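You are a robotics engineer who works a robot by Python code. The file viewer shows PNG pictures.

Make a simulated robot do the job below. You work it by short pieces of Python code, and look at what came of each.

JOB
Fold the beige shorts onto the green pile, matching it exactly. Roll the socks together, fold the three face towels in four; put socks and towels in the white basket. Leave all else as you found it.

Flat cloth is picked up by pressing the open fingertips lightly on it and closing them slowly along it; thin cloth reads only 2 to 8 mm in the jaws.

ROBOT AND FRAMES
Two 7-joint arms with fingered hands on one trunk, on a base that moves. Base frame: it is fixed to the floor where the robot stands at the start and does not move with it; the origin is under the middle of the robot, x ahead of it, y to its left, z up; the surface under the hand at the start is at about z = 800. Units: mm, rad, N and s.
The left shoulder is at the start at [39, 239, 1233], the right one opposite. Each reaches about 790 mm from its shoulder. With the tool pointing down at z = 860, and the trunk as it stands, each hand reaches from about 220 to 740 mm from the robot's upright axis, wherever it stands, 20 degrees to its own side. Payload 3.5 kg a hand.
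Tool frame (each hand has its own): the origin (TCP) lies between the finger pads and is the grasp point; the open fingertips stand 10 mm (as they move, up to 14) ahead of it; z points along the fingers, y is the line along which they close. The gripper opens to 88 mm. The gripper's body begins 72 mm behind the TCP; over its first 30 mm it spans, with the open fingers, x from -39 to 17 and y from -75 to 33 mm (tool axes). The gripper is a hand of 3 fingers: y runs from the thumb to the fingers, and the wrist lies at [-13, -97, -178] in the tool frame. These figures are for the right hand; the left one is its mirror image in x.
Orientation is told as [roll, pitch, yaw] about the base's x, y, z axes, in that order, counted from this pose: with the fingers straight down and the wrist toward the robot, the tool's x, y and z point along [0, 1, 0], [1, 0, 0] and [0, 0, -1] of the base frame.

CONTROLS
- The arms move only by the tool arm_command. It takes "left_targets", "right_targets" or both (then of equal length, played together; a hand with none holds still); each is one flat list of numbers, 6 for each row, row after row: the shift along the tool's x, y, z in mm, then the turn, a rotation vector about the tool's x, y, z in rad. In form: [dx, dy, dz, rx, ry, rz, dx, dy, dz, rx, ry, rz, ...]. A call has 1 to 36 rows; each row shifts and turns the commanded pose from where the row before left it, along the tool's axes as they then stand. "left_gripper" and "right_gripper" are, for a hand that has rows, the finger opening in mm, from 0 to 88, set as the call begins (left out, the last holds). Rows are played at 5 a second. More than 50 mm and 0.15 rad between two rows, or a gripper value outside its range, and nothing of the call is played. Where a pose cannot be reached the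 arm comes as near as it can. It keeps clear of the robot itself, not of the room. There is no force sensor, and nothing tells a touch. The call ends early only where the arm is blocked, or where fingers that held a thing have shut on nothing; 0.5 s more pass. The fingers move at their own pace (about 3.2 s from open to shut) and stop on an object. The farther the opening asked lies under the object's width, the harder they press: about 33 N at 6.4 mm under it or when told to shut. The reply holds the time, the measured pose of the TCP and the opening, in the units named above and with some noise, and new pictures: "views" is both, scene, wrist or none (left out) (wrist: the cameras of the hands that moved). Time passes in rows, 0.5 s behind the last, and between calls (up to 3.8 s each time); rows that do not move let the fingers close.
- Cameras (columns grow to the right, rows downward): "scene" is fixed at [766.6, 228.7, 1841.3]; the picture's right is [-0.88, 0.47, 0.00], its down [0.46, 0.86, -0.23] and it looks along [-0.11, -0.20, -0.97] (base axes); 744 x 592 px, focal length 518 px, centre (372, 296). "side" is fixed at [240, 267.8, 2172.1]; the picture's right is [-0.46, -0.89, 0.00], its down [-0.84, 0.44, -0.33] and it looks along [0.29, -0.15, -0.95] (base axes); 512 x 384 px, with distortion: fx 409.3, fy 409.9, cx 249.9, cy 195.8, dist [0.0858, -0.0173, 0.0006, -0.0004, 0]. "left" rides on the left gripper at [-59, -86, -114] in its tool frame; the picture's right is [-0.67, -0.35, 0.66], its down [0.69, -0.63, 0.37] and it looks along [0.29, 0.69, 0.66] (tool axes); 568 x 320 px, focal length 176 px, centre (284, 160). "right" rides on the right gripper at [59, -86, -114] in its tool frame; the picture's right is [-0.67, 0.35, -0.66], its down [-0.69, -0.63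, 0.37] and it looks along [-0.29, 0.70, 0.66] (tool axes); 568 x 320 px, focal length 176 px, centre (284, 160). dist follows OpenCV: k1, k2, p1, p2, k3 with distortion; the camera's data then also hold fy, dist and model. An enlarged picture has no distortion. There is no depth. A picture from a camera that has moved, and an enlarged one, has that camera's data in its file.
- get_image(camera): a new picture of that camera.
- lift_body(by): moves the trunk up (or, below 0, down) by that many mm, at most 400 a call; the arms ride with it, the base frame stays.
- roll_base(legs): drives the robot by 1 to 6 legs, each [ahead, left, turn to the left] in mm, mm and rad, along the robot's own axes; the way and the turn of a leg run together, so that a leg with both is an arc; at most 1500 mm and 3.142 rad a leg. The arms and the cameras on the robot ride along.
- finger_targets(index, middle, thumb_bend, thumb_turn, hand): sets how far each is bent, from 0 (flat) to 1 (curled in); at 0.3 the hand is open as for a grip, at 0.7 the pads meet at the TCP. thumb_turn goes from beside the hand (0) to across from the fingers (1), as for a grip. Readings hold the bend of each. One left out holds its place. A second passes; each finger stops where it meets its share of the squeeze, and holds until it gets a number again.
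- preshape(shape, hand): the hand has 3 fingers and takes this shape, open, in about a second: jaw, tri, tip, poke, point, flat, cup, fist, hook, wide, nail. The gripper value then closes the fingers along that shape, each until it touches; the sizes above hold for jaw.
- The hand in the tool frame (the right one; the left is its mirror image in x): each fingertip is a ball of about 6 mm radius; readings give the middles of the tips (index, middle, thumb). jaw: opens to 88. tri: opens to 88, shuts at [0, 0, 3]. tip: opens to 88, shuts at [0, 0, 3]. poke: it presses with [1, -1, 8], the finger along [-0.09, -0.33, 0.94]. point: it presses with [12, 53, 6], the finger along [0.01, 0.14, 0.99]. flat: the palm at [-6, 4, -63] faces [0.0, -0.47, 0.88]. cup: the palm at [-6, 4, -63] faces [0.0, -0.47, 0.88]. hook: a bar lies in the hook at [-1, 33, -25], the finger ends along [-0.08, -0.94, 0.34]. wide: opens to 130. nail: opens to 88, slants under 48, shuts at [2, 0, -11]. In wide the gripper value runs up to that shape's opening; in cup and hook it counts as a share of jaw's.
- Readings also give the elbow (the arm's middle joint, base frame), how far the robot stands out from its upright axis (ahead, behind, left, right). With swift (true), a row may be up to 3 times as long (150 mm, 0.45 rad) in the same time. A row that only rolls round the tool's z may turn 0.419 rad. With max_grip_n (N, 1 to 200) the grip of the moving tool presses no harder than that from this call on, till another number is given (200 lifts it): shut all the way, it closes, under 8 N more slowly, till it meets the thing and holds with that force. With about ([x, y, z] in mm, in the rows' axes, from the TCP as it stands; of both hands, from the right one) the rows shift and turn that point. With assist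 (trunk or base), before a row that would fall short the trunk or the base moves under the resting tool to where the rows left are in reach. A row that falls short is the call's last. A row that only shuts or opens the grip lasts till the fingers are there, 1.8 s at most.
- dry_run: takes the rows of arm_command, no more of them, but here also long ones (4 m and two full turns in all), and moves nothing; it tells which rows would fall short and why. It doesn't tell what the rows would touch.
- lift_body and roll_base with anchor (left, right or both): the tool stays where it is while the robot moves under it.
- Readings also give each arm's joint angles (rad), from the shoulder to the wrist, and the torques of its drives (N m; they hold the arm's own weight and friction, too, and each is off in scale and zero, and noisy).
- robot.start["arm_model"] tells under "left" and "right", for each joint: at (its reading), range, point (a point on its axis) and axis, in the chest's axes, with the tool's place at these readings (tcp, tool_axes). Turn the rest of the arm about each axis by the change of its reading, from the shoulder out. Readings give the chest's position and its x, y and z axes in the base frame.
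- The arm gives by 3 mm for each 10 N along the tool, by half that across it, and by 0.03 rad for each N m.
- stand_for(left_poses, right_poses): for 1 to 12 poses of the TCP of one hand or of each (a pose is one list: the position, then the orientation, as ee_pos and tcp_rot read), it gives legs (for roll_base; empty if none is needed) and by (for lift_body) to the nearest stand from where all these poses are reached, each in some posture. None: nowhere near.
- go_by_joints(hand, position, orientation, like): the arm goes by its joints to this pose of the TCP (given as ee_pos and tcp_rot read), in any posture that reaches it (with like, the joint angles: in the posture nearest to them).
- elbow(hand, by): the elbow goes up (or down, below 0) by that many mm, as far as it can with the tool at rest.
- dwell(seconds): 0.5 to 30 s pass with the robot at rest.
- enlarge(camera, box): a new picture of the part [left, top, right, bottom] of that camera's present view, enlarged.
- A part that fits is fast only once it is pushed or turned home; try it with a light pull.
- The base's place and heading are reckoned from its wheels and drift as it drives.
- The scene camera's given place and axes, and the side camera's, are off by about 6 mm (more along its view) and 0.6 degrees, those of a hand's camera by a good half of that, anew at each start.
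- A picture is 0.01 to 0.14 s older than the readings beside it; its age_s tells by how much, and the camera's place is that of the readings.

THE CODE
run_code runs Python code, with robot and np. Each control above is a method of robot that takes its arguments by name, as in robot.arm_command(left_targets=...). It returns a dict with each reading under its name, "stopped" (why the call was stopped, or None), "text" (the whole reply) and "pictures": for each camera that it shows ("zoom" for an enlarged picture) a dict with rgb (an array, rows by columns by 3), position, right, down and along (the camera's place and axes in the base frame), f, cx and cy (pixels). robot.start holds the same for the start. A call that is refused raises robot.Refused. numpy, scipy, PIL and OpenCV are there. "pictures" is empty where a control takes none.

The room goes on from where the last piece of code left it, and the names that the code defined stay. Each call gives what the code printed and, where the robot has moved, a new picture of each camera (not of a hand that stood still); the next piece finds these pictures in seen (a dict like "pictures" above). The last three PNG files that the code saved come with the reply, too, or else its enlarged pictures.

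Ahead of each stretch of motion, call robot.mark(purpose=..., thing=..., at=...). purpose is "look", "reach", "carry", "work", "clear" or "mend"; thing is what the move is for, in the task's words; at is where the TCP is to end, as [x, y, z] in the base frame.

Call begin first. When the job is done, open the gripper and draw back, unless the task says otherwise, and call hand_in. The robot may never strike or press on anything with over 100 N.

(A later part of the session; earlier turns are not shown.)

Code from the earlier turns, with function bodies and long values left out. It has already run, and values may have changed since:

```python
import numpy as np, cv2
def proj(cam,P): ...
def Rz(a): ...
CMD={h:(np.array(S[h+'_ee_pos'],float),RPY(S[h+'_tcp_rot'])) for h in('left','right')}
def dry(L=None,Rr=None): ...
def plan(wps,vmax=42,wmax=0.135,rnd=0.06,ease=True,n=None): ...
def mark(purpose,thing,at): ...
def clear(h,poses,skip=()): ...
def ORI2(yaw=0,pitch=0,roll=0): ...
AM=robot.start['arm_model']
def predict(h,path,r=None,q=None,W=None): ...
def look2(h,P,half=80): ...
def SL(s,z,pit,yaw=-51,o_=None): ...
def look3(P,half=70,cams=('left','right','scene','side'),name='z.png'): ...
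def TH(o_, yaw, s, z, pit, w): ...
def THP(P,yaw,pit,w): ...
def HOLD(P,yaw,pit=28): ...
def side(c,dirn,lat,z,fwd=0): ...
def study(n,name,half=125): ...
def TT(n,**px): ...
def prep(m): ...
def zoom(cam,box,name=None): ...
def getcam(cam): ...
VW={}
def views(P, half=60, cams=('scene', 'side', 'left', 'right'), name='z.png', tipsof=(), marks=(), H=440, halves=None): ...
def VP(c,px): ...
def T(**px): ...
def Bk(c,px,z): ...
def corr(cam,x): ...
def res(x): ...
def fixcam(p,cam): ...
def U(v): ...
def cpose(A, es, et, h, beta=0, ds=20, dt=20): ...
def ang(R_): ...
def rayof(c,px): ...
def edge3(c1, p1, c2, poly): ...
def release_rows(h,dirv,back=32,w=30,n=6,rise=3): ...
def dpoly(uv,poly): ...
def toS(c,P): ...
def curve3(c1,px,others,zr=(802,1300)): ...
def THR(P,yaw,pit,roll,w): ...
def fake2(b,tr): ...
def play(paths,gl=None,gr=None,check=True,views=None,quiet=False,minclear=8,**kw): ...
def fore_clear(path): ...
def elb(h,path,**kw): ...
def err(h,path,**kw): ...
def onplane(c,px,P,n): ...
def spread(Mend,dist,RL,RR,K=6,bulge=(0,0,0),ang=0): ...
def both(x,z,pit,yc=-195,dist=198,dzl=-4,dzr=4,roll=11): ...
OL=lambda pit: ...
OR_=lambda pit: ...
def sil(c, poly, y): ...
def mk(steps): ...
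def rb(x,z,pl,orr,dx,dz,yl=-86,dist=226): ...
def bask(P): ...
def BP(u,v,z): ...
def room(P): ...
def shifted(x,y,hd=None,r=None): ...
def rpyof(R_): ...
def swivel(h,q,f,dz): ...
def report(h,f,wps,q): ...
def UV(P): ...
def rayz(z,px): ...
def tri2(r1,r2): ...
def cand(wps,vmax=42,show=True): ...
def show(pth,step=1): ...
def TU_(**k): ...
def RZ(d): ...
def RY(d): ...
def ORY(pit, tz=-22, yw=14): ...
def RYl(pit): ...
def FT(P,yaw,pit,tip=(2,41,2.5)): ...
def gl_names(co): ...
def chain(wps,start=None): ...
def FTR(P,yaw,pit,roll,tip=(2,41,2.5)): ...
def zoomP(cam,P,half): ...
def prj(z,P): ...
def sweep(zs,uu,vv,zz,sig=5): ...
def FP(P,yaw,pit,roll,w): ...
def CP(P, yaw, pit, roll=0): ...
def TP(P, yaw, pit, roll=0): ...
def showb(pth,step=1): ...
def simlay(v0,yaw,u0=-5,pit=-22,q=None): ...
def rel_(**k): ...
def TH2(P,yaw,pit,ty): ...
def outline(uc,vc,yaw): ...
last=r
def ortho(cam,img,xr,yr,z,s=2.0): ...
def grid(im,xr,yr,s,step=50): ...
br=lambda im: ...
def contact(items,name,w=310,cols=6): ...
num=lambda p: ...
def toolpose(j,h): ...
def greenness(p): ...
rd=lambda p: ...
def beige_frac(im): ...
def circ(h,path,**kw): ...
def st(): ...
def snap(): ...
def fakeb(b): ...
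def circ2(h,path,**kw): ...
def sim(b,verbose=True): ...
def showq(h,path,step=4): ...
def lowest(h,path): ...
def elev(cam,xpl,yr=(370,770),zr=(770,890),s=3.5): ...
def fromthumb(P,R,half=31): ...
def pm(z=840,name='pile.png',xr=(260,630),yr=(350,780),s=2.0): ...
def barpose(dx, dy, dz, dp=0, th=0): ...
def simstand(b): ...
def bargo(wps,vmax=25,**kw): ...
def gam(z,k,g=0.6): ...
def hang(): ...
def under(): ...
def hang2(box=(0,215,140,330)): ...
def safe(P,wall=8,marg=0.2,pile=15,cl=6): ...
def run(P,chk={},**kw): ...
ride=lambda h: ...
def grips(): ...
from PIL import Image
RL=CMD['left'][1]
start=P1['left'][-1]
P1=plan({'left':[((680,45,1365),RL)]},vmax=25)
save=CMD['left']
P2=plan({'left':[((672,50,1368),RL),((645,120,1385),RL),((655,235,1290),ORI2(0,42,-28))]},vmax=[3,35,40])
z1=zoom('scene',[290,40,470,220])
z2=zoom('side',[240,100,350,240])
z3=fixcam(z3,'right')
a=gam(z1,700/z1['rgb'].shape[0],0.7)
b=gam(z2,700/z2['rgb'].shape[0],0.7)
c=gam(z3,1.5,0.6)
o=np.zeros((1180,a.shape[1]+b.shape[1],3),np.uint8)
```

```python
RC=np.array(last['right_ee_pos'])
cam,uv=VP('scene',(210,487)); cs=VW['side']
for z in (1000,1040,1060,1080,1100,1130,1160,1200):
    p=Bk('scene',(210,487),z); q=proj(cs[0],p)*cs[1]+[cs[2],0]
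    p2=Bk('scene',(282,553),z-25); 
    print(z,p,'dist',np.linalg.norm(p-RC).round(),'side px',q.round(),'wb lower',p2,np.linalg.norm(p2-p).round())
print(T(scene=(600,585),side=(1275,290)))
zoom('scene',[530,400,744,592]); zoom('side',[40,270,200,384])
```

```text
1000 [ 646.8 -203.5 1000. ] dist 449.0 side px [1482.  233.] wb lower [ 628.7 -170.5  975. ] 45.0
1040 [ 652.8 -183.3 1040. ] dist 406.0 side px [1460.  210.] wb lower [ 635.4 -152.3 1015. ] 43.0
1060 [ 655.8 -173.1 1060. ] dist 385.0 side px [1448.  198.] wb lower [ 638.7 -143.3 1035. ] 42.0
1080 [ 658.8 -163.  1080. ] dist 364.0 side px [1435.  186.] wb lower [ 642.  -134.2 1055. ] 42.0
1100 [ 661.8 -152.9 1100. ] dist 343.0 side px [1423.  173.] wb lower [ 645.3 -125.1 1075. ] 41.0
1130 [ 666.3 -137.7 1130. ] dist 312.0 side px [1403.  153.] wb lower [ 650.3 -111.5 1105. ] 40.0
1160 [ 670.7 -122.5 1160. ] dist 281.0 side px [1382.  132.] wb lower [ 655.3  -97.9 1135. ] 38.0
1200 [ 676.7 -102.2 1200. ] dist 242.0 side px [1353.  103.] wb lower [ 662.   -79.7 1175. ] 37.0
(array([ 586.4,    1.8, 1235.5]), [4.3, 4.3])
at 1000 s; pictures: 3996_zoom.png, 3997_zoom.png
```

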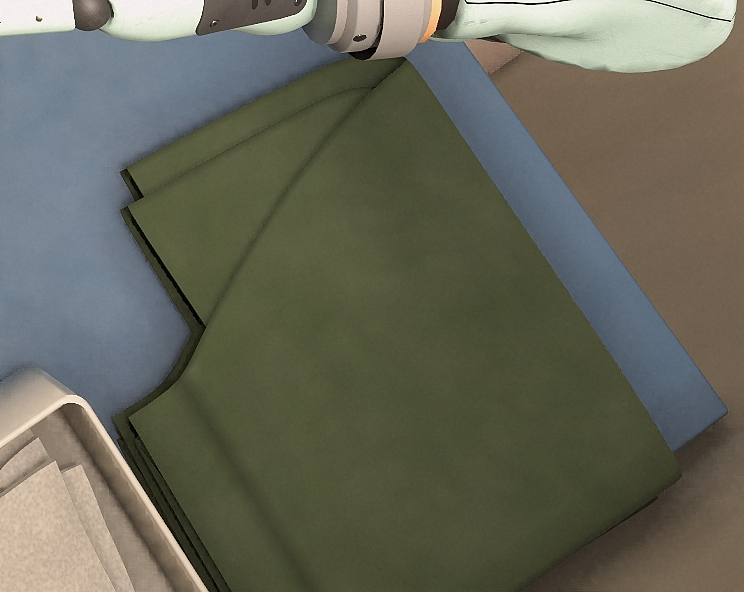

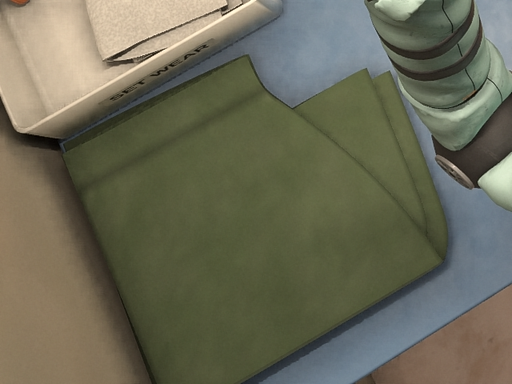

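```python
z1=zoom('scene',[305,40,445,200]); z2=zoom('side',[270,105,330,175])
a=gam(z1,900/z1['rgb'].shape[0],0.8); b=gam(z2,900/z2['rgb'].shape[0],0.8)
a=a[:,150:1000]; b=b[:,150:1050]
o=np.zeros((900,a.shape[1]+b.shape[1],3),np.uint8); o[:,:a.shape[1]]=a[:900]; o[:,a.shape[1]:]=b[:900]
VW.clear(); VW['scene']=(z1,900/z1['rgb'].shape[0],-150,0); VW['side']=(z2,900/z2['rgb'].shape[0],a.shape[1]-150,0)
Image.fromarray(o).save('z.png')
```

```text
at 1000 s; pictures: z.png
```

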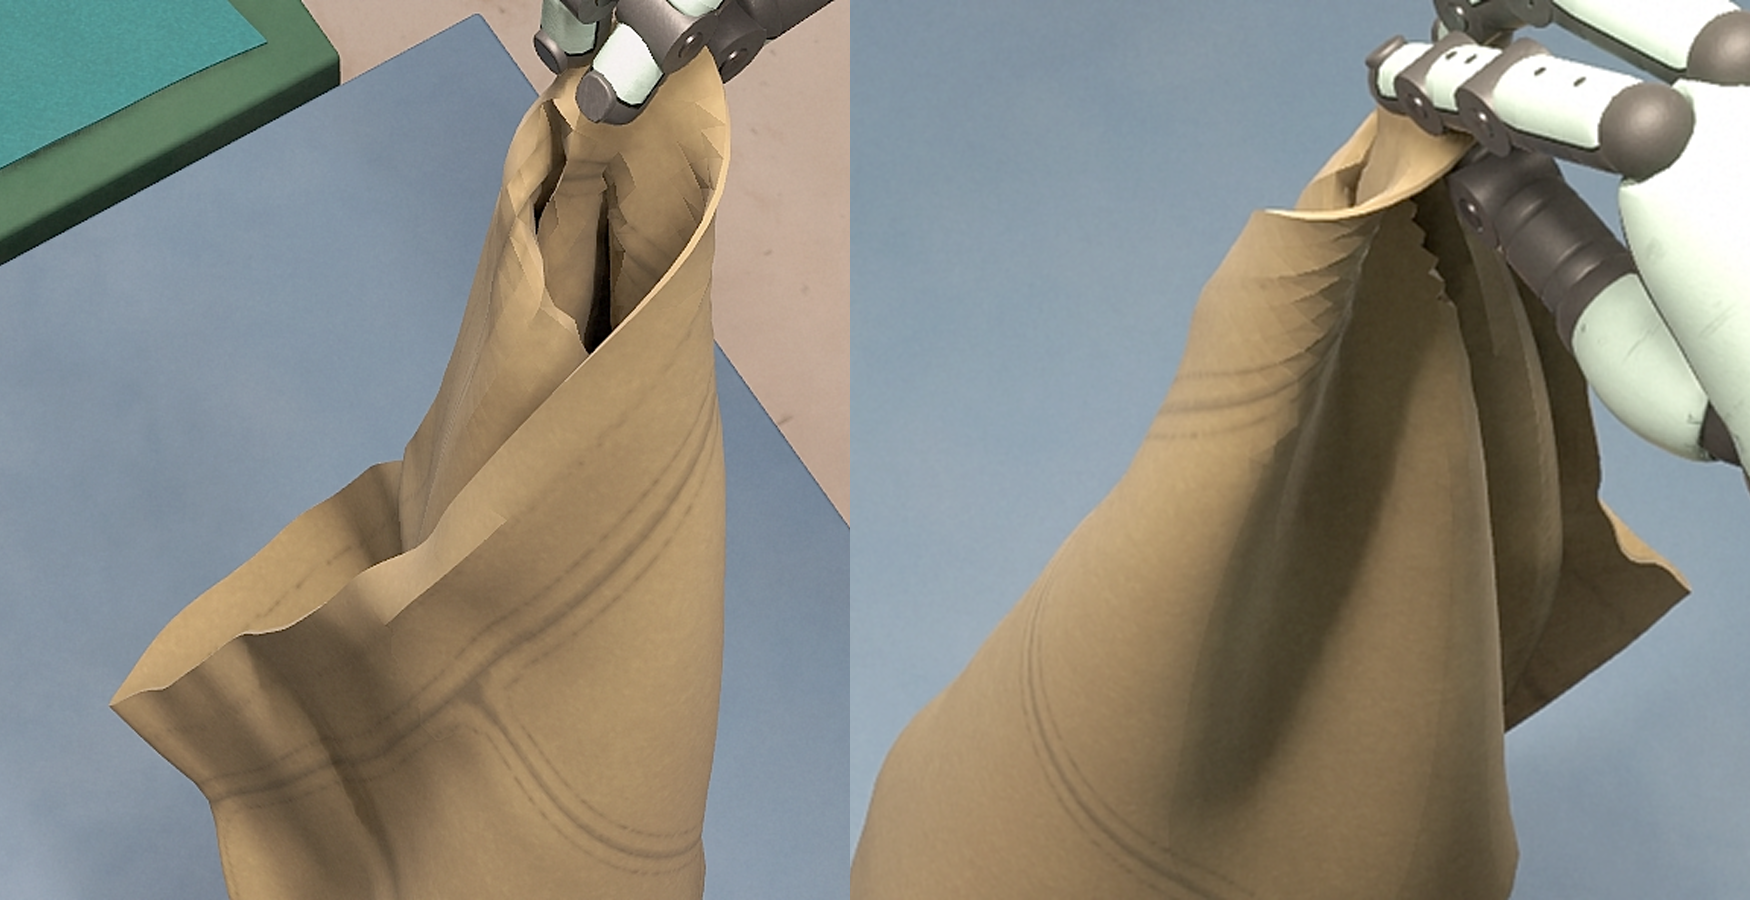

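```python
RR=CMD['right'][1]; pR=CMD['right'][0]
wR=[(pR+[-15,0,85],Rz(5)@RR),((530,-60,1515),Rz(55)@RR),((500,-60,1515),Rz(105)@RR)]
wL=[((650,240,1295),ORI2(-5,38,-30)),((635,240,1290),ORI2(-30,18,-42)),((630,220,1280),ORI2(-55,0,-50))]
P=plan({'right':wR,'left':wL},vmax=25,wmax=0.09)
for h in P: print(h,len(P[h]),circ2(h,P[h]),err(h,P[h]),clear(h,P[h]),elb(h,P[h]))
print(dry(L=P['left'],Rr=P['right']))
print(AM['right']['range'])
```

```text
right 25 ({'wall': 644, 'table': 280, 'pile': 440}, 'marg', [1.2, 0.77, 2.12, 0.49, 0.25, 0.77, 1.43], 'dist', 360, 530) 0.1 (405, 24, 'wrist', 'wallB') ('elbow end', [451.0, -267.0, 1260.0], 'q', [1.73, 0.37, 0.18, 1.11, 2.61, -1.79, 0.2], 'min clear', [('table', (369, 0, 'elbow')), ('table2', (392, 15, 'elbow'))])
left 25 ({'wall': 191, 'table': 204, 'pile': 166}, 'marg', [1.04, 1.03, 2.14, 0.0, 0.0, 0.0, 1.71], 'dist', 379, 590) 65.5 (267, 24, 'wrist', 'wallB') ('elbow end', [424.0, 293.0, 1325.0], 'q', [1.86, 0.73, 0.09, 0.03, 2.86, -2.86, 1.22], 'min clear', [('pile', (170, 0, 'elbow')), ('table', (209, 0, 'elbow'))])
left hand would fall short: row 22, 23 (row 22: joint 5 at its end (1 is at the shoulder); short by 2.0 mm and 0.052 rad; another posture of the arm reaches the last pose; with assist the robot looks for a place from which the rows are in reach)
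left fingertips at the last pose, as now bent (base frame): [[643.0, 192.0, 1281.0], [651.0, 198.0, 1270.0], [610.0, 246.0, 1278.0]]
right fingertips at the last pose, as now bent (base frame): [[495.0, -59.0, 1513.0], [507.0, -55.0, 1513.0], [501.0, -61.0, 1504.0]]
[[-1.15192, 2.96706], [-0.40143, 2.56563], [-2.56563, 2.56563], [0.03491, 2.51327], [-2.86234, 2.86234], [-2.86234, 2.86234], [-3.00197, 3.00197]]
at 1000 s; pictures: scene, side
```

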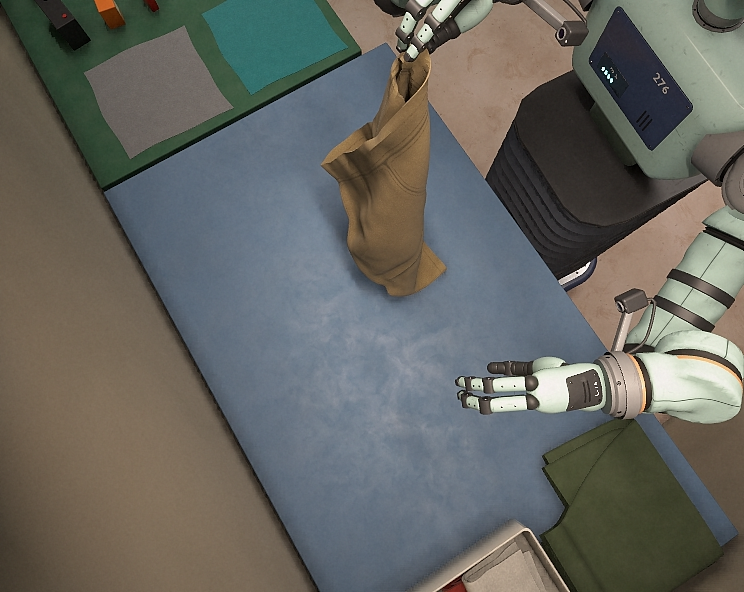

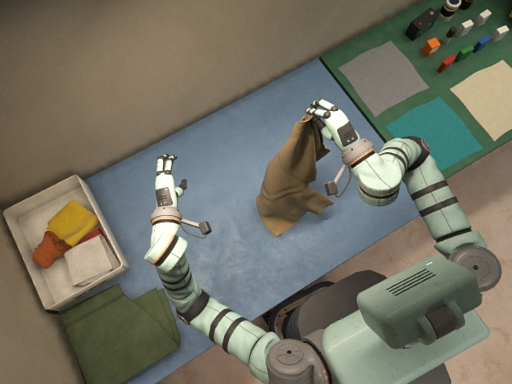

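```python
for pos in [(585,40,1160),(545,0,1160)]:
  for yaw in (-15,-30,-45,-60):
    for roll in (-25,-45,-65):
        for pit in (0,):
            R=ORI2(yaw,pit,roll); pre=np.array(pos)-R[:,2]*70
            pth=chain([(pre,R),(np.array(pos,float),R)],CMD['left'])
            c=circ2('left',pth); print(pos,yaw,roll,pit,c[2],c[4:],err('left',pth),predict('left',pth)[-1][0].round(2))
```

```text
(585, 40, 1160) -15 -25 0 [1.69, 1.04, 2.26, 0.55, 0.88, 0.72, 1.33] (375, 408) 0.2 [ 1.13  0.64 -0.3   1.93  1.8  -2.08  1.67]
(585, 40, 1160) -15 -45 0 [1.92, 0.94, 2.26, 0.56, 0.9, 0.91, 1.43] (378, 407) 0.1 [ 0.95  0.54 -0.1   1.93  1.78 -1.9   1.57]
(585, 40, 1160) -15 -65 0 [1.95, 0.79, 2.24, 0.57, 0.89, 1.04, 1.52] (379, 410) 0.2 [ 0.79  0.39  0.06  1.92  1.78 -1.73  1.48]
(585, 40, 1160) -30 -25 0 [1.67, 1.02, 2.28, 0.58, 0.76, 0.75, 1.65] (380, 441) 0.3 [ 1.14  0.61 -0.26  1.81  1.94 -2.05  1.35]
(585, 40, 1160) -30 -45 0 [1.83, 0.94, 2.26, 0.59, 0.7, 0.86, 1.7] (384, 458) 0.2 [ 1.01  0.54 -0.1   1.74  2.01 -1.92  1.31]
(585, 40, 1160) -30 -65 0 [1.98, 0.83, 2.24, 0.6, 0.62, 0.95, 1.73] (386, 472) 0.3 [ 0.89  0.43  0.03  1.69  2.08 -1.81  1.27]
(585, 40, 1160) -45 -25 0 [1.62, 0.99, 2.28, 0.6, 0.61, 0.71, 1.92] (385, 476) 0.3 [ 1.17  0.59 -0.25  1.66  2.11 -2.08  1.08]
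(585, 40, 1160) -45 -45 0 [1.7, 0.93, 2.26, 0.62, 0.48, 0.73, 1.91] (389, 507) 0.1 [ 1.09  0.53 -0.14  1.53  2.25 -2.03  1.09]
(585, 40, 1160) -45 -65 0 [1.79, 0.85, 2.25, 0.63, 0.35, 0.75, 1.88] (393, 530) 0.2 [ 1.01  0.45 -0.04  1.43  2.37 -1.97  1.12]
(585, 40, 1160) -60 -25 0 [1.53, 0.96, 2.27, 0.62, 0.44, 0.61, 2.09] (389, 512) 0.1 [ 1.23  0.56 -0.27  1.48  2.3  -2.17  0.86]
(585, 40, 1160) -60 -45 0 [1.53, 0.91, 2.26, 0.64, 0.25, 0.52, 2.07] (395, 552) 0.3 [ 1.2   0.51 -0.21  1.29  2.5  -2.19  0.93]
(585, 40, 1160) -60 -65 0 [1.51, 0.84, 2.25, 0.51, 0.09, 0.33, 1.97] (399, 581) 0.3 [ 1.16  0.45 -0.14  1.14  2.67 -2.22  1.04]
(545, 0, 1160) -15 -25 0 [1.64, 1.03, 2.15, 0.46, 0.86, 0.73, 1.13] (353, 377) 0.1 [ 1.19  0.63 -0.41  2.05  1.8  -2.09  1.87]
(545, 0, 1160) -15 -45 0 [1.92, 0.92, 2.27, 0.43, 0.94, 0.91, 1.25] (347, 372) 0.3 [ 0.96  0.52 -0.2   2.08  1.72 -1.89  1.75]
(545, 0, 1160) -15 -65 0 [1.92, 0.74, 2.25, 0.43, 0.97, 1.03, 1.38] (346, 373) 0.3 [ 0.76  0.34 -0.03  2.08  1.67 -1.72  1.62]
(545, 0, 1160) -30 -25 0 [1.65, 0.99, 2.22, 0.55, 0.78, 0.78, 1.47] (374, 408) 0.2 [ 1.16  0.59 -0.34  1.95  1.91 -2.03  1.53]
(545, 0, 1160) -30 -45 0 [1.86, 0.91, 2.27, 0.57, 0.75, 0.92, 1.55] (378, 418) 0.3 [ 0.99  0.5  -0.17  1.91  1.94 -1.88  1.46]
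(545, 0, 1160) -30 -65 0 [1.99, 0.78, 2.25, 0.58, 0.71, 1.02, 1.61] (380, 429) 0.2 [ 0.84  0.38 -0.04  1.88  1.97 -1.75  1.39]
(545, 0, 1160) -45 -25 0 [1.62, 0.96, 2.25, 0.57, 0.64, 0.77, 1.77] (379, 443) 0.1 [ 1.18  0.56 -0.32  1.81  2.07 -2.03  1.24]
(545, 0, 1160) -45 -45 0 [1.76, 0.89, 2.27, 0.59, 0.54, 0.83, 1.79] (384, 468) 0.1 [ 1.06  0.49 -0.19  1.72  2.17 -1.95  1.21]
(545, 0, 1160) -45 -65 0 [1.89, 0.8, 2.25, 0.61, 0.44, 0.88, 1.79] (387, 488) 0.1 [ 0.95  0.4  -0.09  1.64  2.27 -1.87  1.21]
(545, 0, 1160) -60 -25 0 [1.56, 0.93, 2.24, 0.59, 0.48, 0.7, 2.01] (383, 479) 0.1 [ 1.22  0.53 -0.32  1.66  2.25 -2.09  0.99]
(545, 0, 1160) -60 -45 0 [1.63, 0.87, 2.27, 0.61, 0.32, 0.67, 1.98] (389, 515) 0.1 [ 1.15  0.47 -0.25  1.51  2.41 -2.07  1.03]
(545, 0, 1160) -60 -65 0 [1.69, 0.81, 2.26, 0.63, 0.17, 0.63, 1.92] (393, 542) 0.3 [ 1.08  0.41 -0.18  1.39  2.56 -2.05  1.08]
at 1000 s; pictures: none, as the robot has not moved
```

```python
wR=[(pR+[-10,0,85],Rz(3)@RR),((525,-65,1515),Rz(55)@RR),((485,-65,1515),Rz(106)@RR)]
P=plan({'right':wR},vmax=22,wmax=0.08)
mark('mend','beige shorts',[485,-65,1515])
run(P,max_grip_n=25)
robot.dwell(seconds=3)
```

```text
right 29 ({'wall': 644, 'table': 279, 'pile': 440}, 'marg', [1.19, 0.77, 2.12, 0.49, 0.24, 0.76, 1.43], 'dist', 360, 520) 0.2 (417, 28, 'wrist', 'wallB')
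t 1006.7 stopped None base [93.7, -27.6, -0.01] chest [96.7, -26.8, 1191.0]
right [484.5, -63.3, 1514.5] err [-0.5  1.7 -0.5] rpy [  6.1 -61.8 107.1] w 0.0 elbow [450.0, -271.0, 1254.0] tips [[4.5, -2.0, 2.0], [-7.9, -3.6, 1.7], [0.3, -8.7, 1.9]]
right tq [10.49, 2.49, 1.69, 1.59, 0.62, 0.93, 0.25] q [1.707, 0.374, 0.18, 1.196, 2.609, -1.752, 0.25]
at 1010 s; pictures: scene, right, side
```

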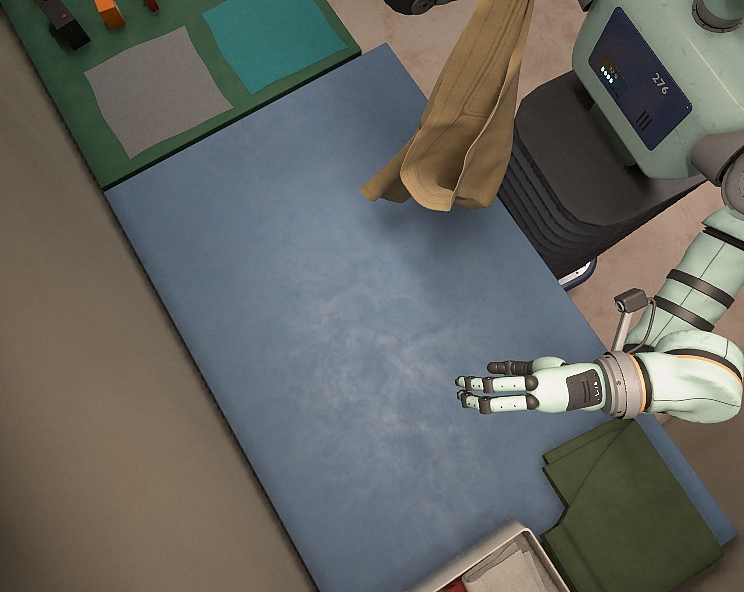

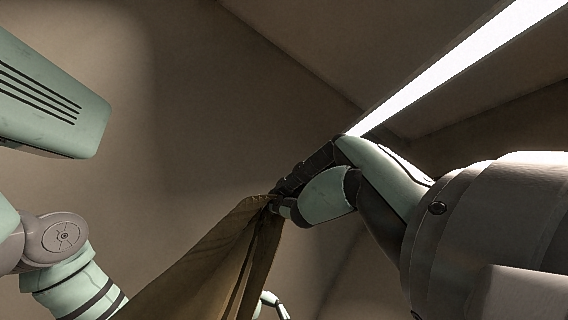

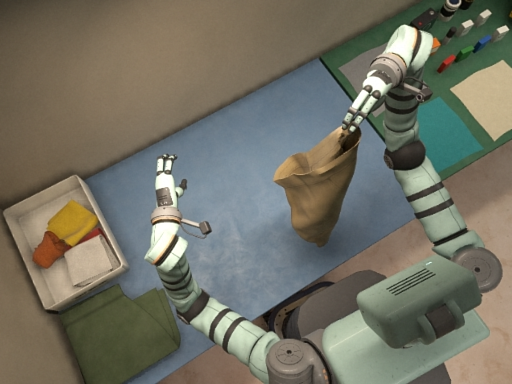

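```python
def two(b1,b2,H=800,g=0.75):
    z1=zoom('scene',b1); z2=zoom('side',b2)
    a=gam(z1,H/z1['rgb'].shape[0],g); b=gam(z2,H/z2['rgb'].shape[0],g)
    o=np.zeros((H,a.shape[1]+b.shape[1],3),np.uint8); o[:,:a.shape[1]]=a[:H]; o[:,a.shape[1]:]=b[:H]
    VW.clear(); VW['scene']=(z1,H/z1['rgb'].shape[0],0,0); VW['side']=(z2,H/z2['rgb'].shape[0],a.shape[1],0)
    Image.fromarray(o).save('z.png')
two([370,90,530,240],[260,120,360,220],700)
```

```text
at 1011 s; pictures: z.png
```

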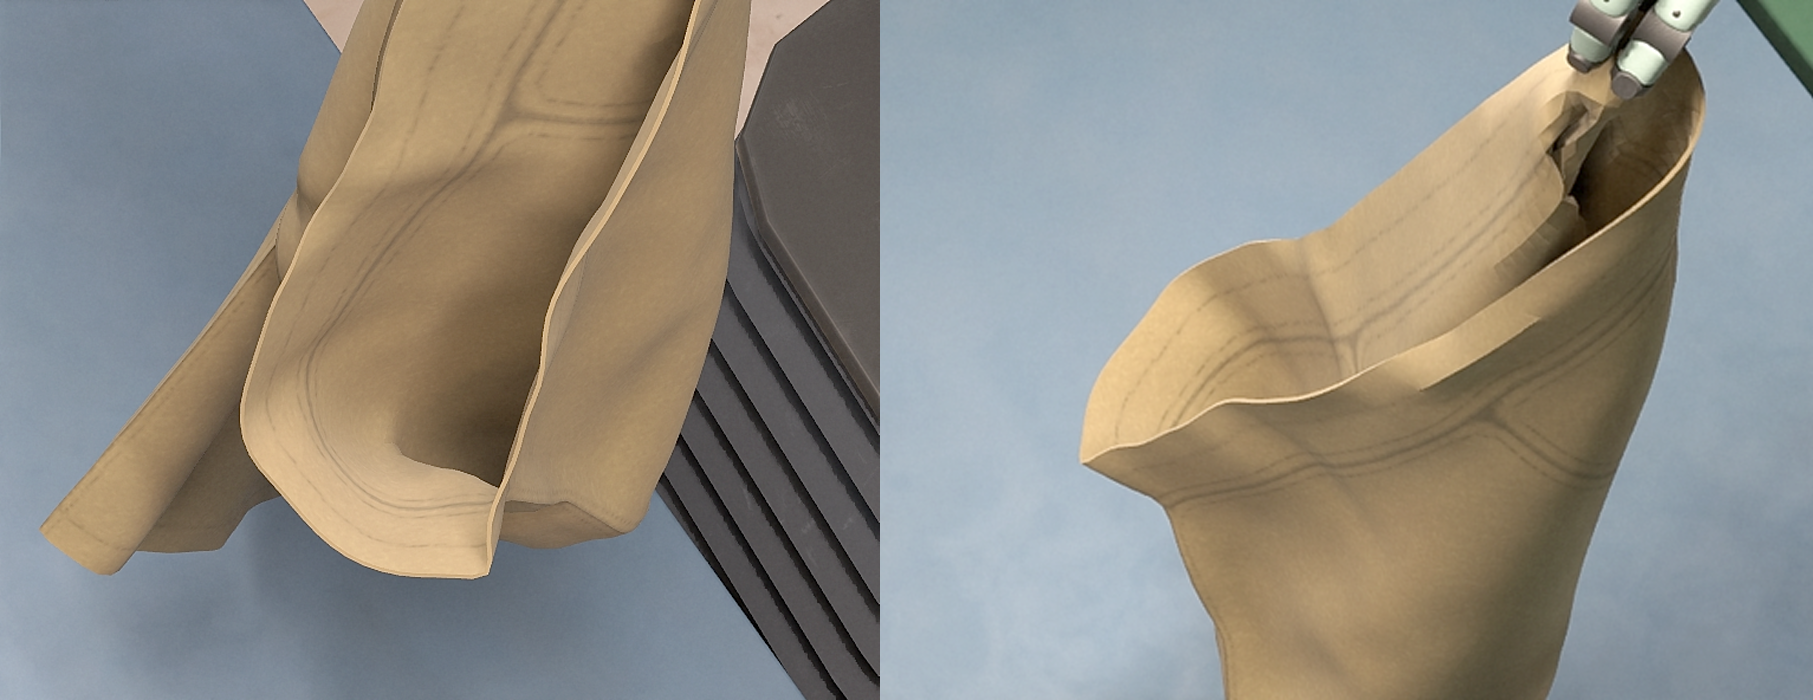

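```python
print('LC',T(scene=(487,575),side=(1082,460)))
print('seam',T(scene=(503,512),side=(1165,505)))
print('near edge',T(scene=(541,375),side=(1222,402)), T(scene=(548,320),side=(1300,397)))
print('far edge',T(scene=(245,440),side=(1185,272)), T(scene=(350,570),side=(1100,370)))
ims=[]
for i in range(3):
    robot.dwell(seconds=0.6)
    z1=zoom('scene',[370,90,530,240]); z2=zoom('side',[260,120,360,220])
    ims.append(np.concatenate([gam(z1,350/z1['rgb'].shape[0],0.75)[:350],gam(z2,350/z2['rgb'].shape[0],0.75)[:350]],1))
Image.fromarray(np.concatenate(ims,0)).save('z.png')
```

```text
LC (array([ 544.5,   43.6, 1195.6]), [1.4, 1.4])
seam (array([ 521.9,   20.9, 1171.9]), [2.6, 2.6])
near edge (array([ 522.8,   10.1, 1251.7]), [7.9, 7.9]) (array([ 511.6,   -9.4, 1249.8]), [13.4, 13.4])
far edge (array([ 588.2,  -21.9, 1206.1]), [2.0, 2.0]) (array([ 575.3,   19.8, 1186. ]), [2.5, 2.5])
at 1013 s; pictures: scene, side, z.png
```

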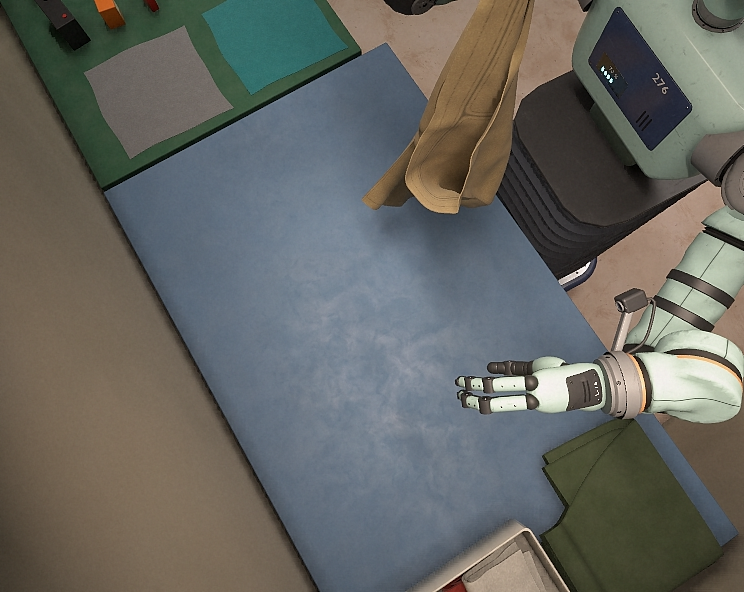

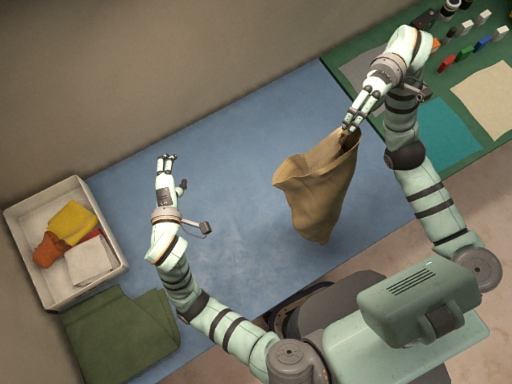

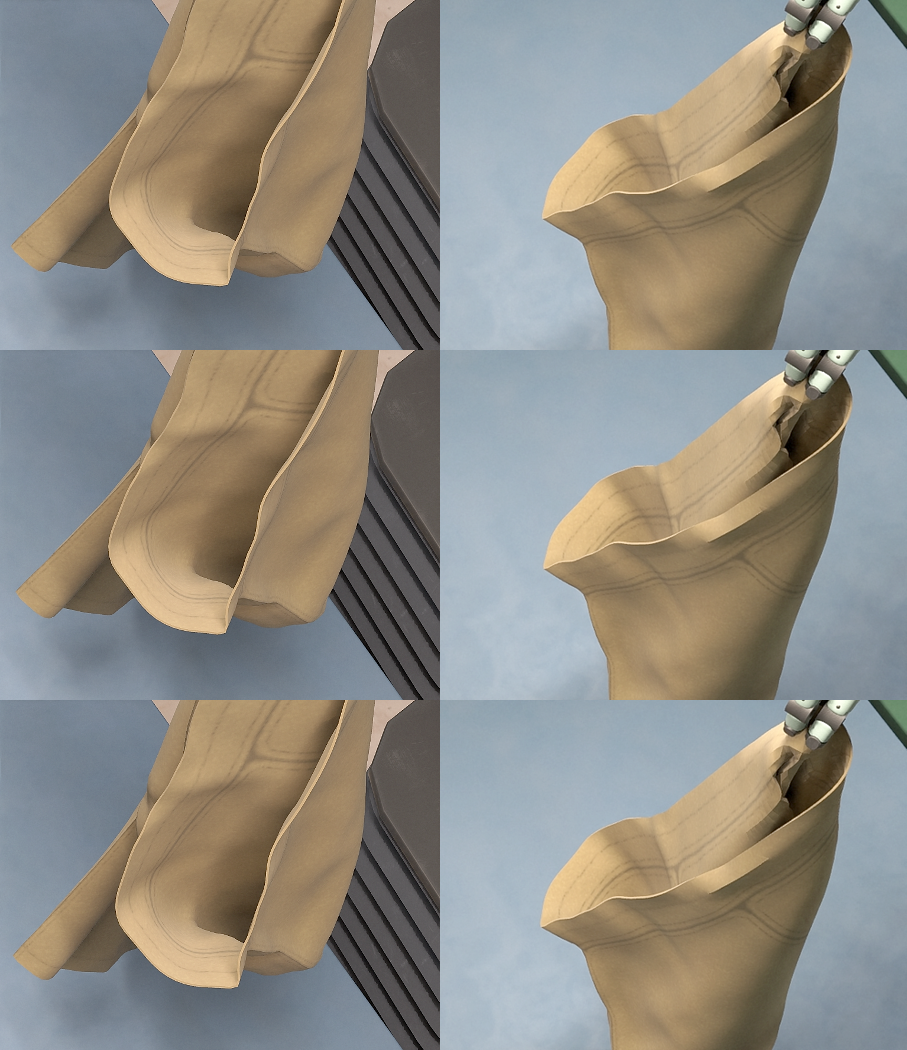

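```python
def frame(y,z):
    z=np.array(z,float); z/=np.linalg.norm(z); y=np.array(y,float); y-=z*(y@z); y/=np.linalg.norm(y); return np.stack([np.cross(y,z),y,z],1)
LC=np.array([546,42,1196.]); v=np.array([-.56,-.57,-.6])
for y,z in [((.37,-.81,.45),(-.56,-.57,-.6)),((.5,-.78,.35),(-.45,-.55,-.7)),((.5,-.78,.35),(-.3,-.55,-.78)),((.6,-.7,.3),(-.35,-.6,-.72))]:
    R=frame(y,z); G=LC+v*22; pre=G-R[:,2]*75
    P=plan({'left':[(pre,R),(G,R)]})
    print(R.round(2).tolist(),circ2('left',P['left']),err('left',P['left']),dry(L=P['left'])[:150])
```

```text
[[0.74, 0.36, -0.56], [-0.03, -0.82, -0.57], [-0.67, 0.44, -0.6]] ({'wall': 191, 'table': 174, 'pile': 163}, 'marg', [1.83, 0.8, 2.22, 0.57, 0.23, 0.78, 2.1], 'dist', 379, 495) 0.3 every row is in reach
left fingertips at the last pose, as now bent (base frame): [[539.0, 3.0, 1197.0], [550.0, 3.0, 1187.0], [520.0, 55.0, 1167.0]]
[[0.75, 0.49, -0.45], [0.2, -0.81, -0.55], [-0.63, 0.32, -0.7]] ({'wall': 192, 'table': 176, 'pile': 164}, 'marg', [1.84, 0.87, 2.22, 0.57, 0.4, 0.85, 2.1], 'dist', 379, 464) 0.4 every row is in reach
left fingertips at the last pose, as now bent (base frame): [[543.0, 2.0, 1193.0], [554.0, 5.0, 1183.0], [517.0, 55.0, 1170.0]]
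[[0.81, 0.51, -0.3], [0.29, -0.78, -0.55], [-0.51, 0.36, -0.78]] ({'wall': 191, 'table': 172, 'pile': 160}, 'marg', [1.86, 0.88, 2.22, 0.57, 0.53, 0.91, 2.1], 'dist', 378, 433) 0.4 every row is in reach
left fingertips at the last pose, as now bent (base frame): [[544.0, 3.0, 1193.0], [556.0, 7.0, 1185.0], [517.0, 54.0, 1168.0]]
[[0.71, 0.62, -0.35], [0.34, -0.73, -0.6], [-0.62, 0.3, -0.72]] ({'wall': 192, 'table': 166, 'pile': 153}, 'marg', [1.9, 0.88, 2.22, 0.57, 0.56, 0.93, 2.05], 'dist', 378, 432) 0.4 every row is in reach
left fingertips at the last pose, as now bent (base frame): [[548.0, 4.0, 1192.0], [558.0, 9.0, 1183.0], [513.0, 52.0, 1170.0]]
at 1013 s; pictures: scene, side
```

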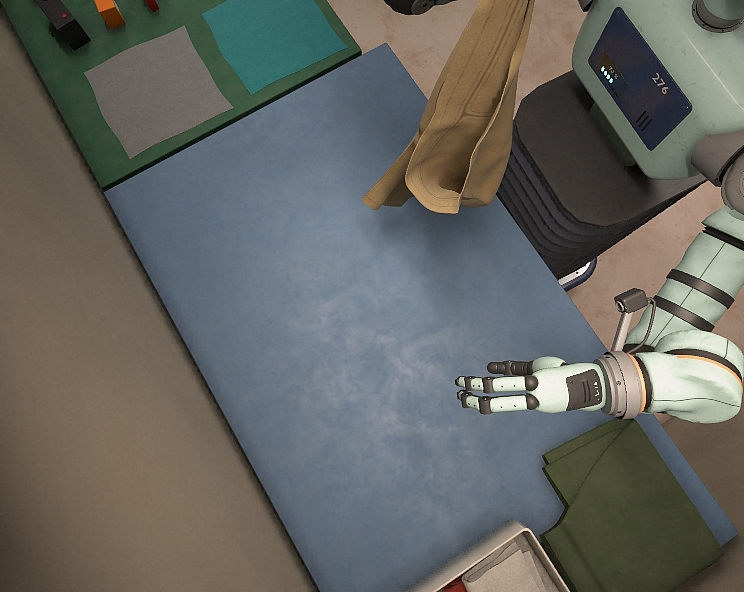

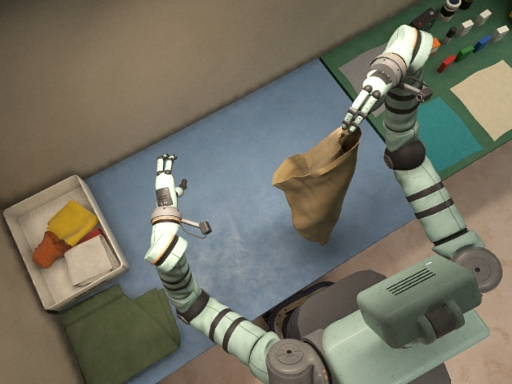

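```python
RG=frame((.45,-.8,.38),(-.47,-.56,-.68)); G=LC+v*22; pre=G-RG[:,2]*62
mark('mend','beige shorts',G)
P=plan({'left':[(G-RG[:,2]*100,RG),(pre,RG)]},vmax=[42,25])
run(P,gl=50)
views(LC,half=90,cams=('scene','side','left'),tipsof=('left',),marks=[LC,G])
```

```text
left 13 ({'wall': 192, 'table': 204, 'pile': 166}, 'marg', [1.78, 0.94, 2.22, 0.57, 0.29, 0.79, 2.1], 'dist', 379, 487) 0.3 (342, 10, 'wrist', 'wallB')
t 1015.9 stopped None base [93.7, -27.6, -0.01] chest [97.2, -27.3, 1190.7]
left [563.3, 64.9, 1224.6] err [ 0.4  0.7 -0.4] rpy [-43.  -21.7 -61.7] w 51.3 elbow [422.0, 304.0, 1095.0] tips [[-5.2, 31.1, 4.1], [9.7, 31.0, 3.7], [-0.6, -32.4, 2.6]]
left tq [14.64, 4.92, 3.26, 2.08, 0.27, 0.44, -0.09] q [1.117, 0.539, 0.005, 1.501, 2.532, -2.035, 0.766]
at 1016 s; pictures: scene, left, side, z.png
```

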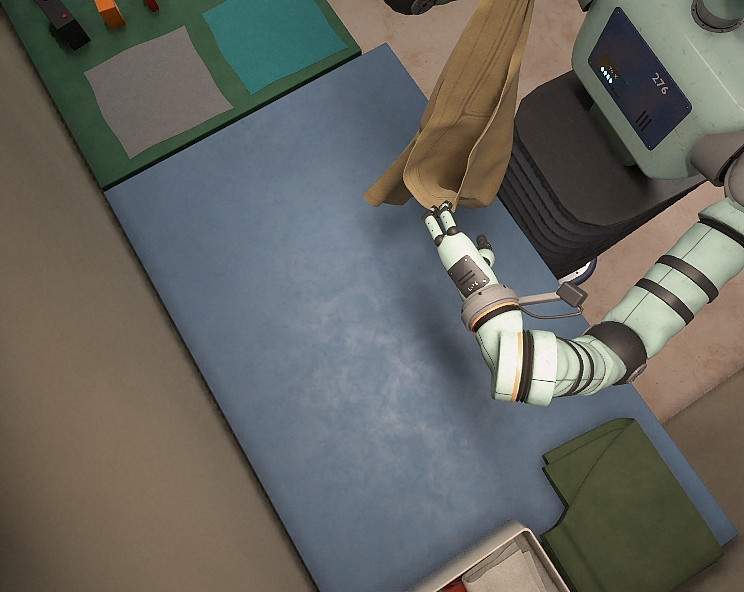

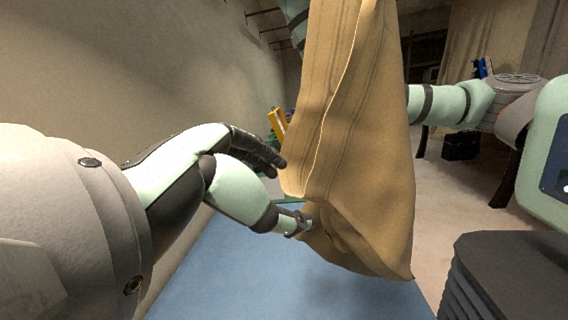

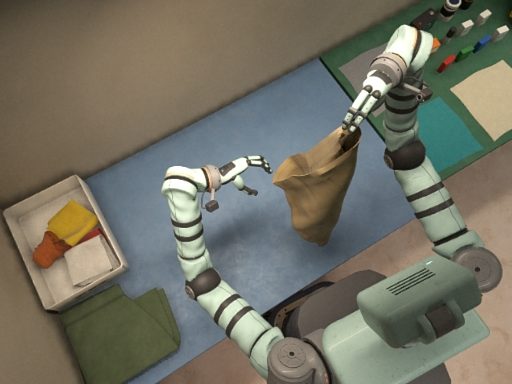

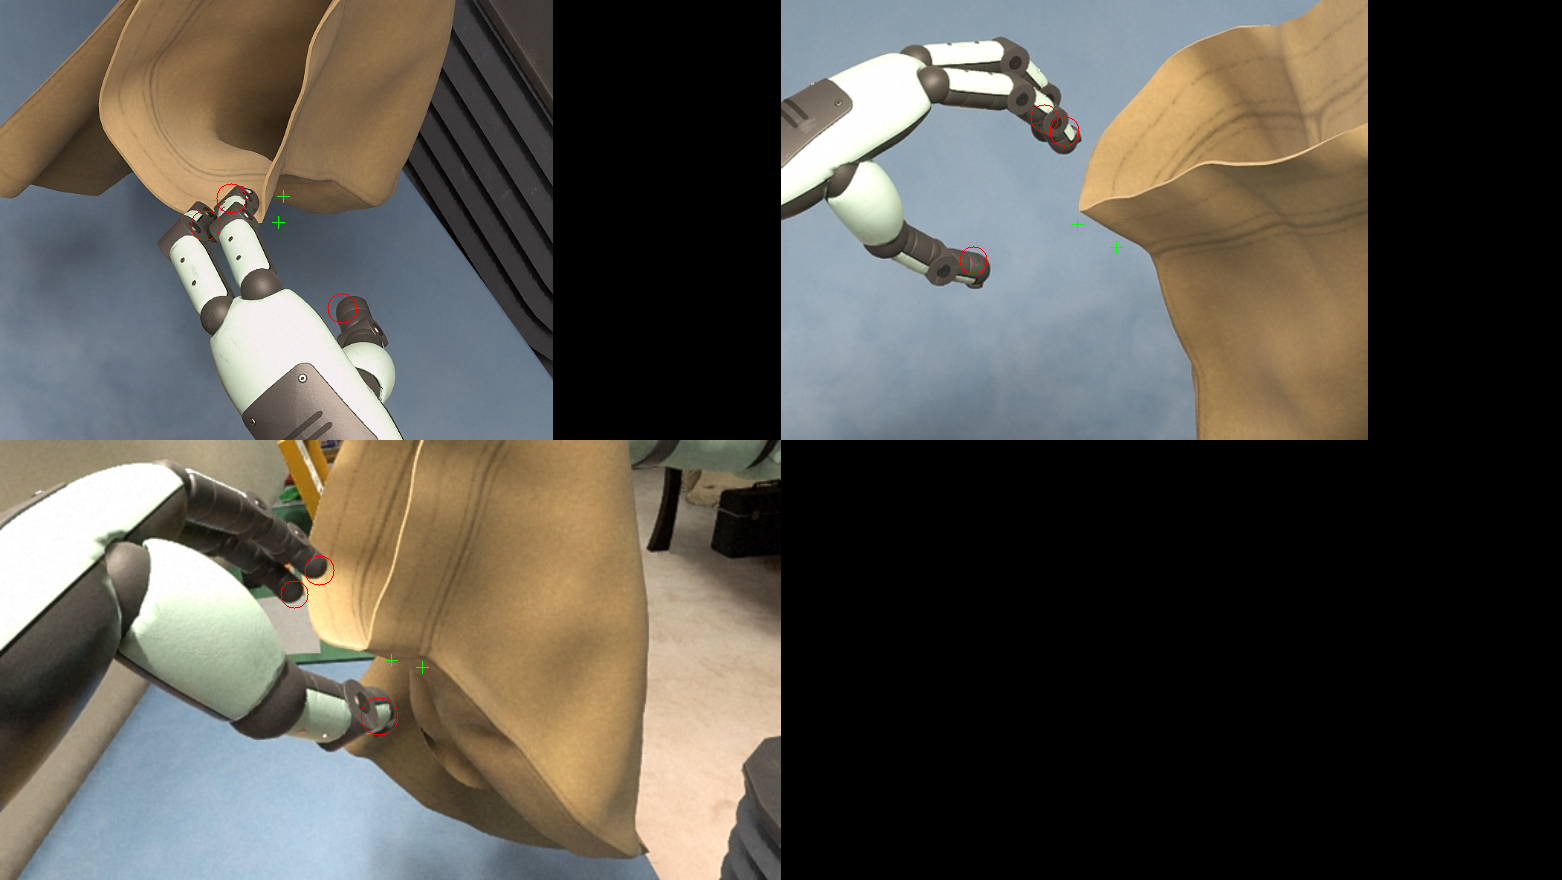

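```python
print(T(scene=(261,221),side=(1081,209)),T(scene=(261,221),side=(1081,209),left=(366,648)),T(scene=(261,221),left=(366,648)))
print(T(scene=(272,178),side=(1152,252),left=(428,657)))
pts=[]
for i in range(3):
    robot.dwell(seconds=0.5)
    z=zoom('left',[240,150,360,240]); pts.append(gam(z,400/z['rgb'].shape[0],0.9)[:400])
    print(proj(z,LC)*400/z['rgb'].shape[0])
Image.fromarray(np.concatenate(pts,0)).save('z.png')
```

```text
(array([ 551.6,   37.4, 1194.9]), [0.5, 0.5]) (array([ 553.3,   38.4, 1199.3]), [0.8, 2.9, 3.1]) (array([ 555.1,   40.5, 1202.3]), [0.9, 0.9])
(array([ 529.6,   15.9, 1176.1]), [2.3, 2.6, 2.3])
[412.4183001 233.0003674]
[412.79922812 233.24956703]
[412.80693935 232.98471489]
at 1018 s; pictures: scene, side, z.png
```

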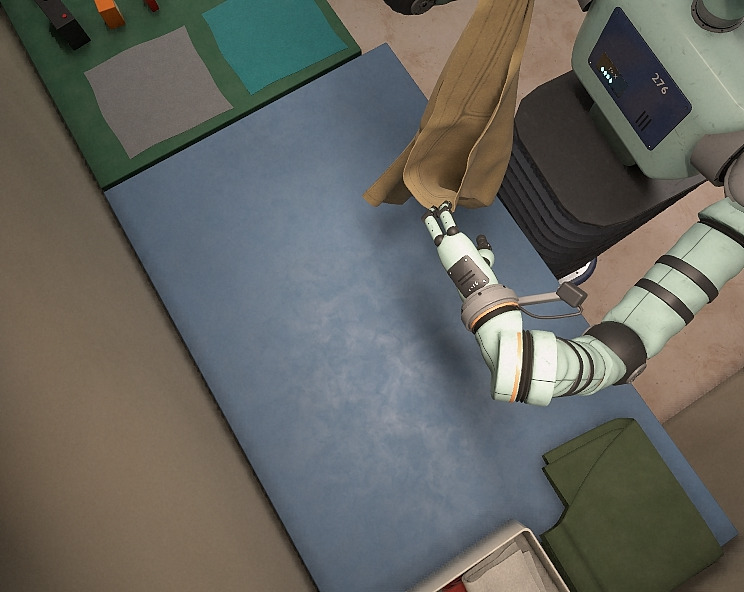

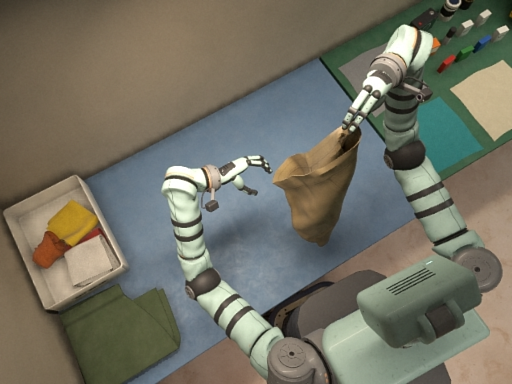

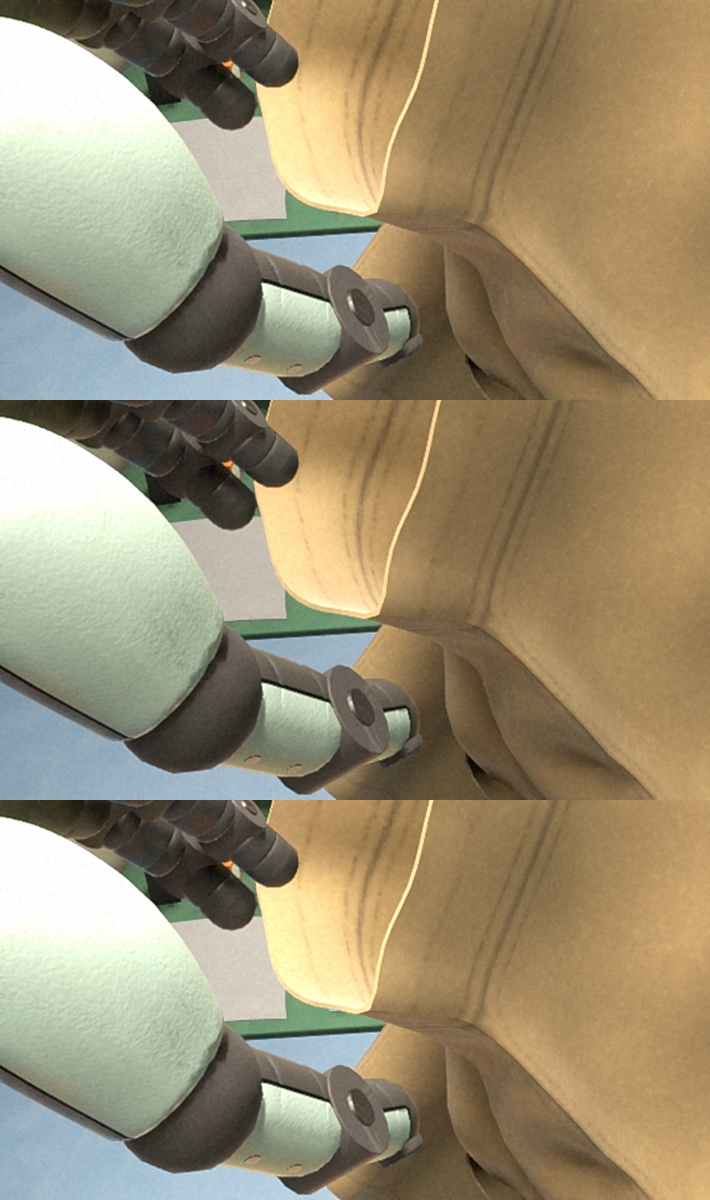

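```python
LC=np.array([554,39,1200.]); v=np.array([-.59,-.56,-.58]); G=LC+v*21-RG[:,0]*2+RG[:,1]*2
mark('mend','beige shorts',G)
P=plan({'left':[(G-RG[:,2]*30,RG),(G,RG)]},vmax=[18,14])
run(P)
run({'left':[(G,RG)]*3},gl=0,max_grip_n=25)
robot.dwell(seconds=0.5)
views(G,half=70,cams=('scene','side','left'))
```

```text
left 6 ({'wall': 282, 'table': 184, 'pile': 172}, 'marg', [1.85, 0.84, 2.54, 0.87, 0.35, 0.83, 2.23], 'dist', 442, 469) 0.3 (355, 0, 'wrist', 'wallB')
t 1019.4 stopped None base [93.7, -27.6, -0.01] chest [97.0, -27.4, 1190.9]
left [541.4, 25.9, 1190.2] err [0.4 0.6 0.4] rpy [-42.9 -21.7 -61.7] w 51.3 elbow [411.0, 287.0, 1058.0] tips [[-5.2, 31.1, 4.1], [9.7, 31.0, 3.7], [-0.6, -32.4, 2.6]]
left tq [14.09, 3.23, 2.93, 2.14, 0.32, 0.54, -0.09] q [1.019, 0.449, -0.028, 1.651, 2.391, -1.943, 0.761]
left 3 ({'wall': 284, 'table': 184, 'pile': 172}, 'marg', [1.95, 0.85, 2.53, 0.87, 0.48, 0.92, 2.25], 'dist', 442, 442) 0.0 (377, 0, 'wrist', 'wallB')
t 1022.5 stopped None base [93.7, -27.6, -0.01] chest [97.0, -27.3, 1190.8]
left [541.5, 26.1, 1190.3] err [0.5 0.8 0.5] rpy [-43.  -21.7 -61.7] w 0.0 elbow [411.0, 287.0, 1058.0] tips [[-5.3, 1.3, 3.3], [8.4, -2.2, 2.8], [-0.4, -5.2, 1.8]]
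left tq [13.73, 3.67, 3.11, 2.49, 0.22, 0.48, -0.14] q [1.021, 0.449, -0.028, 1.649, 2.393, -1.943, 0.761]
at 1023 s; pictures: scene, left, side, z.png
```

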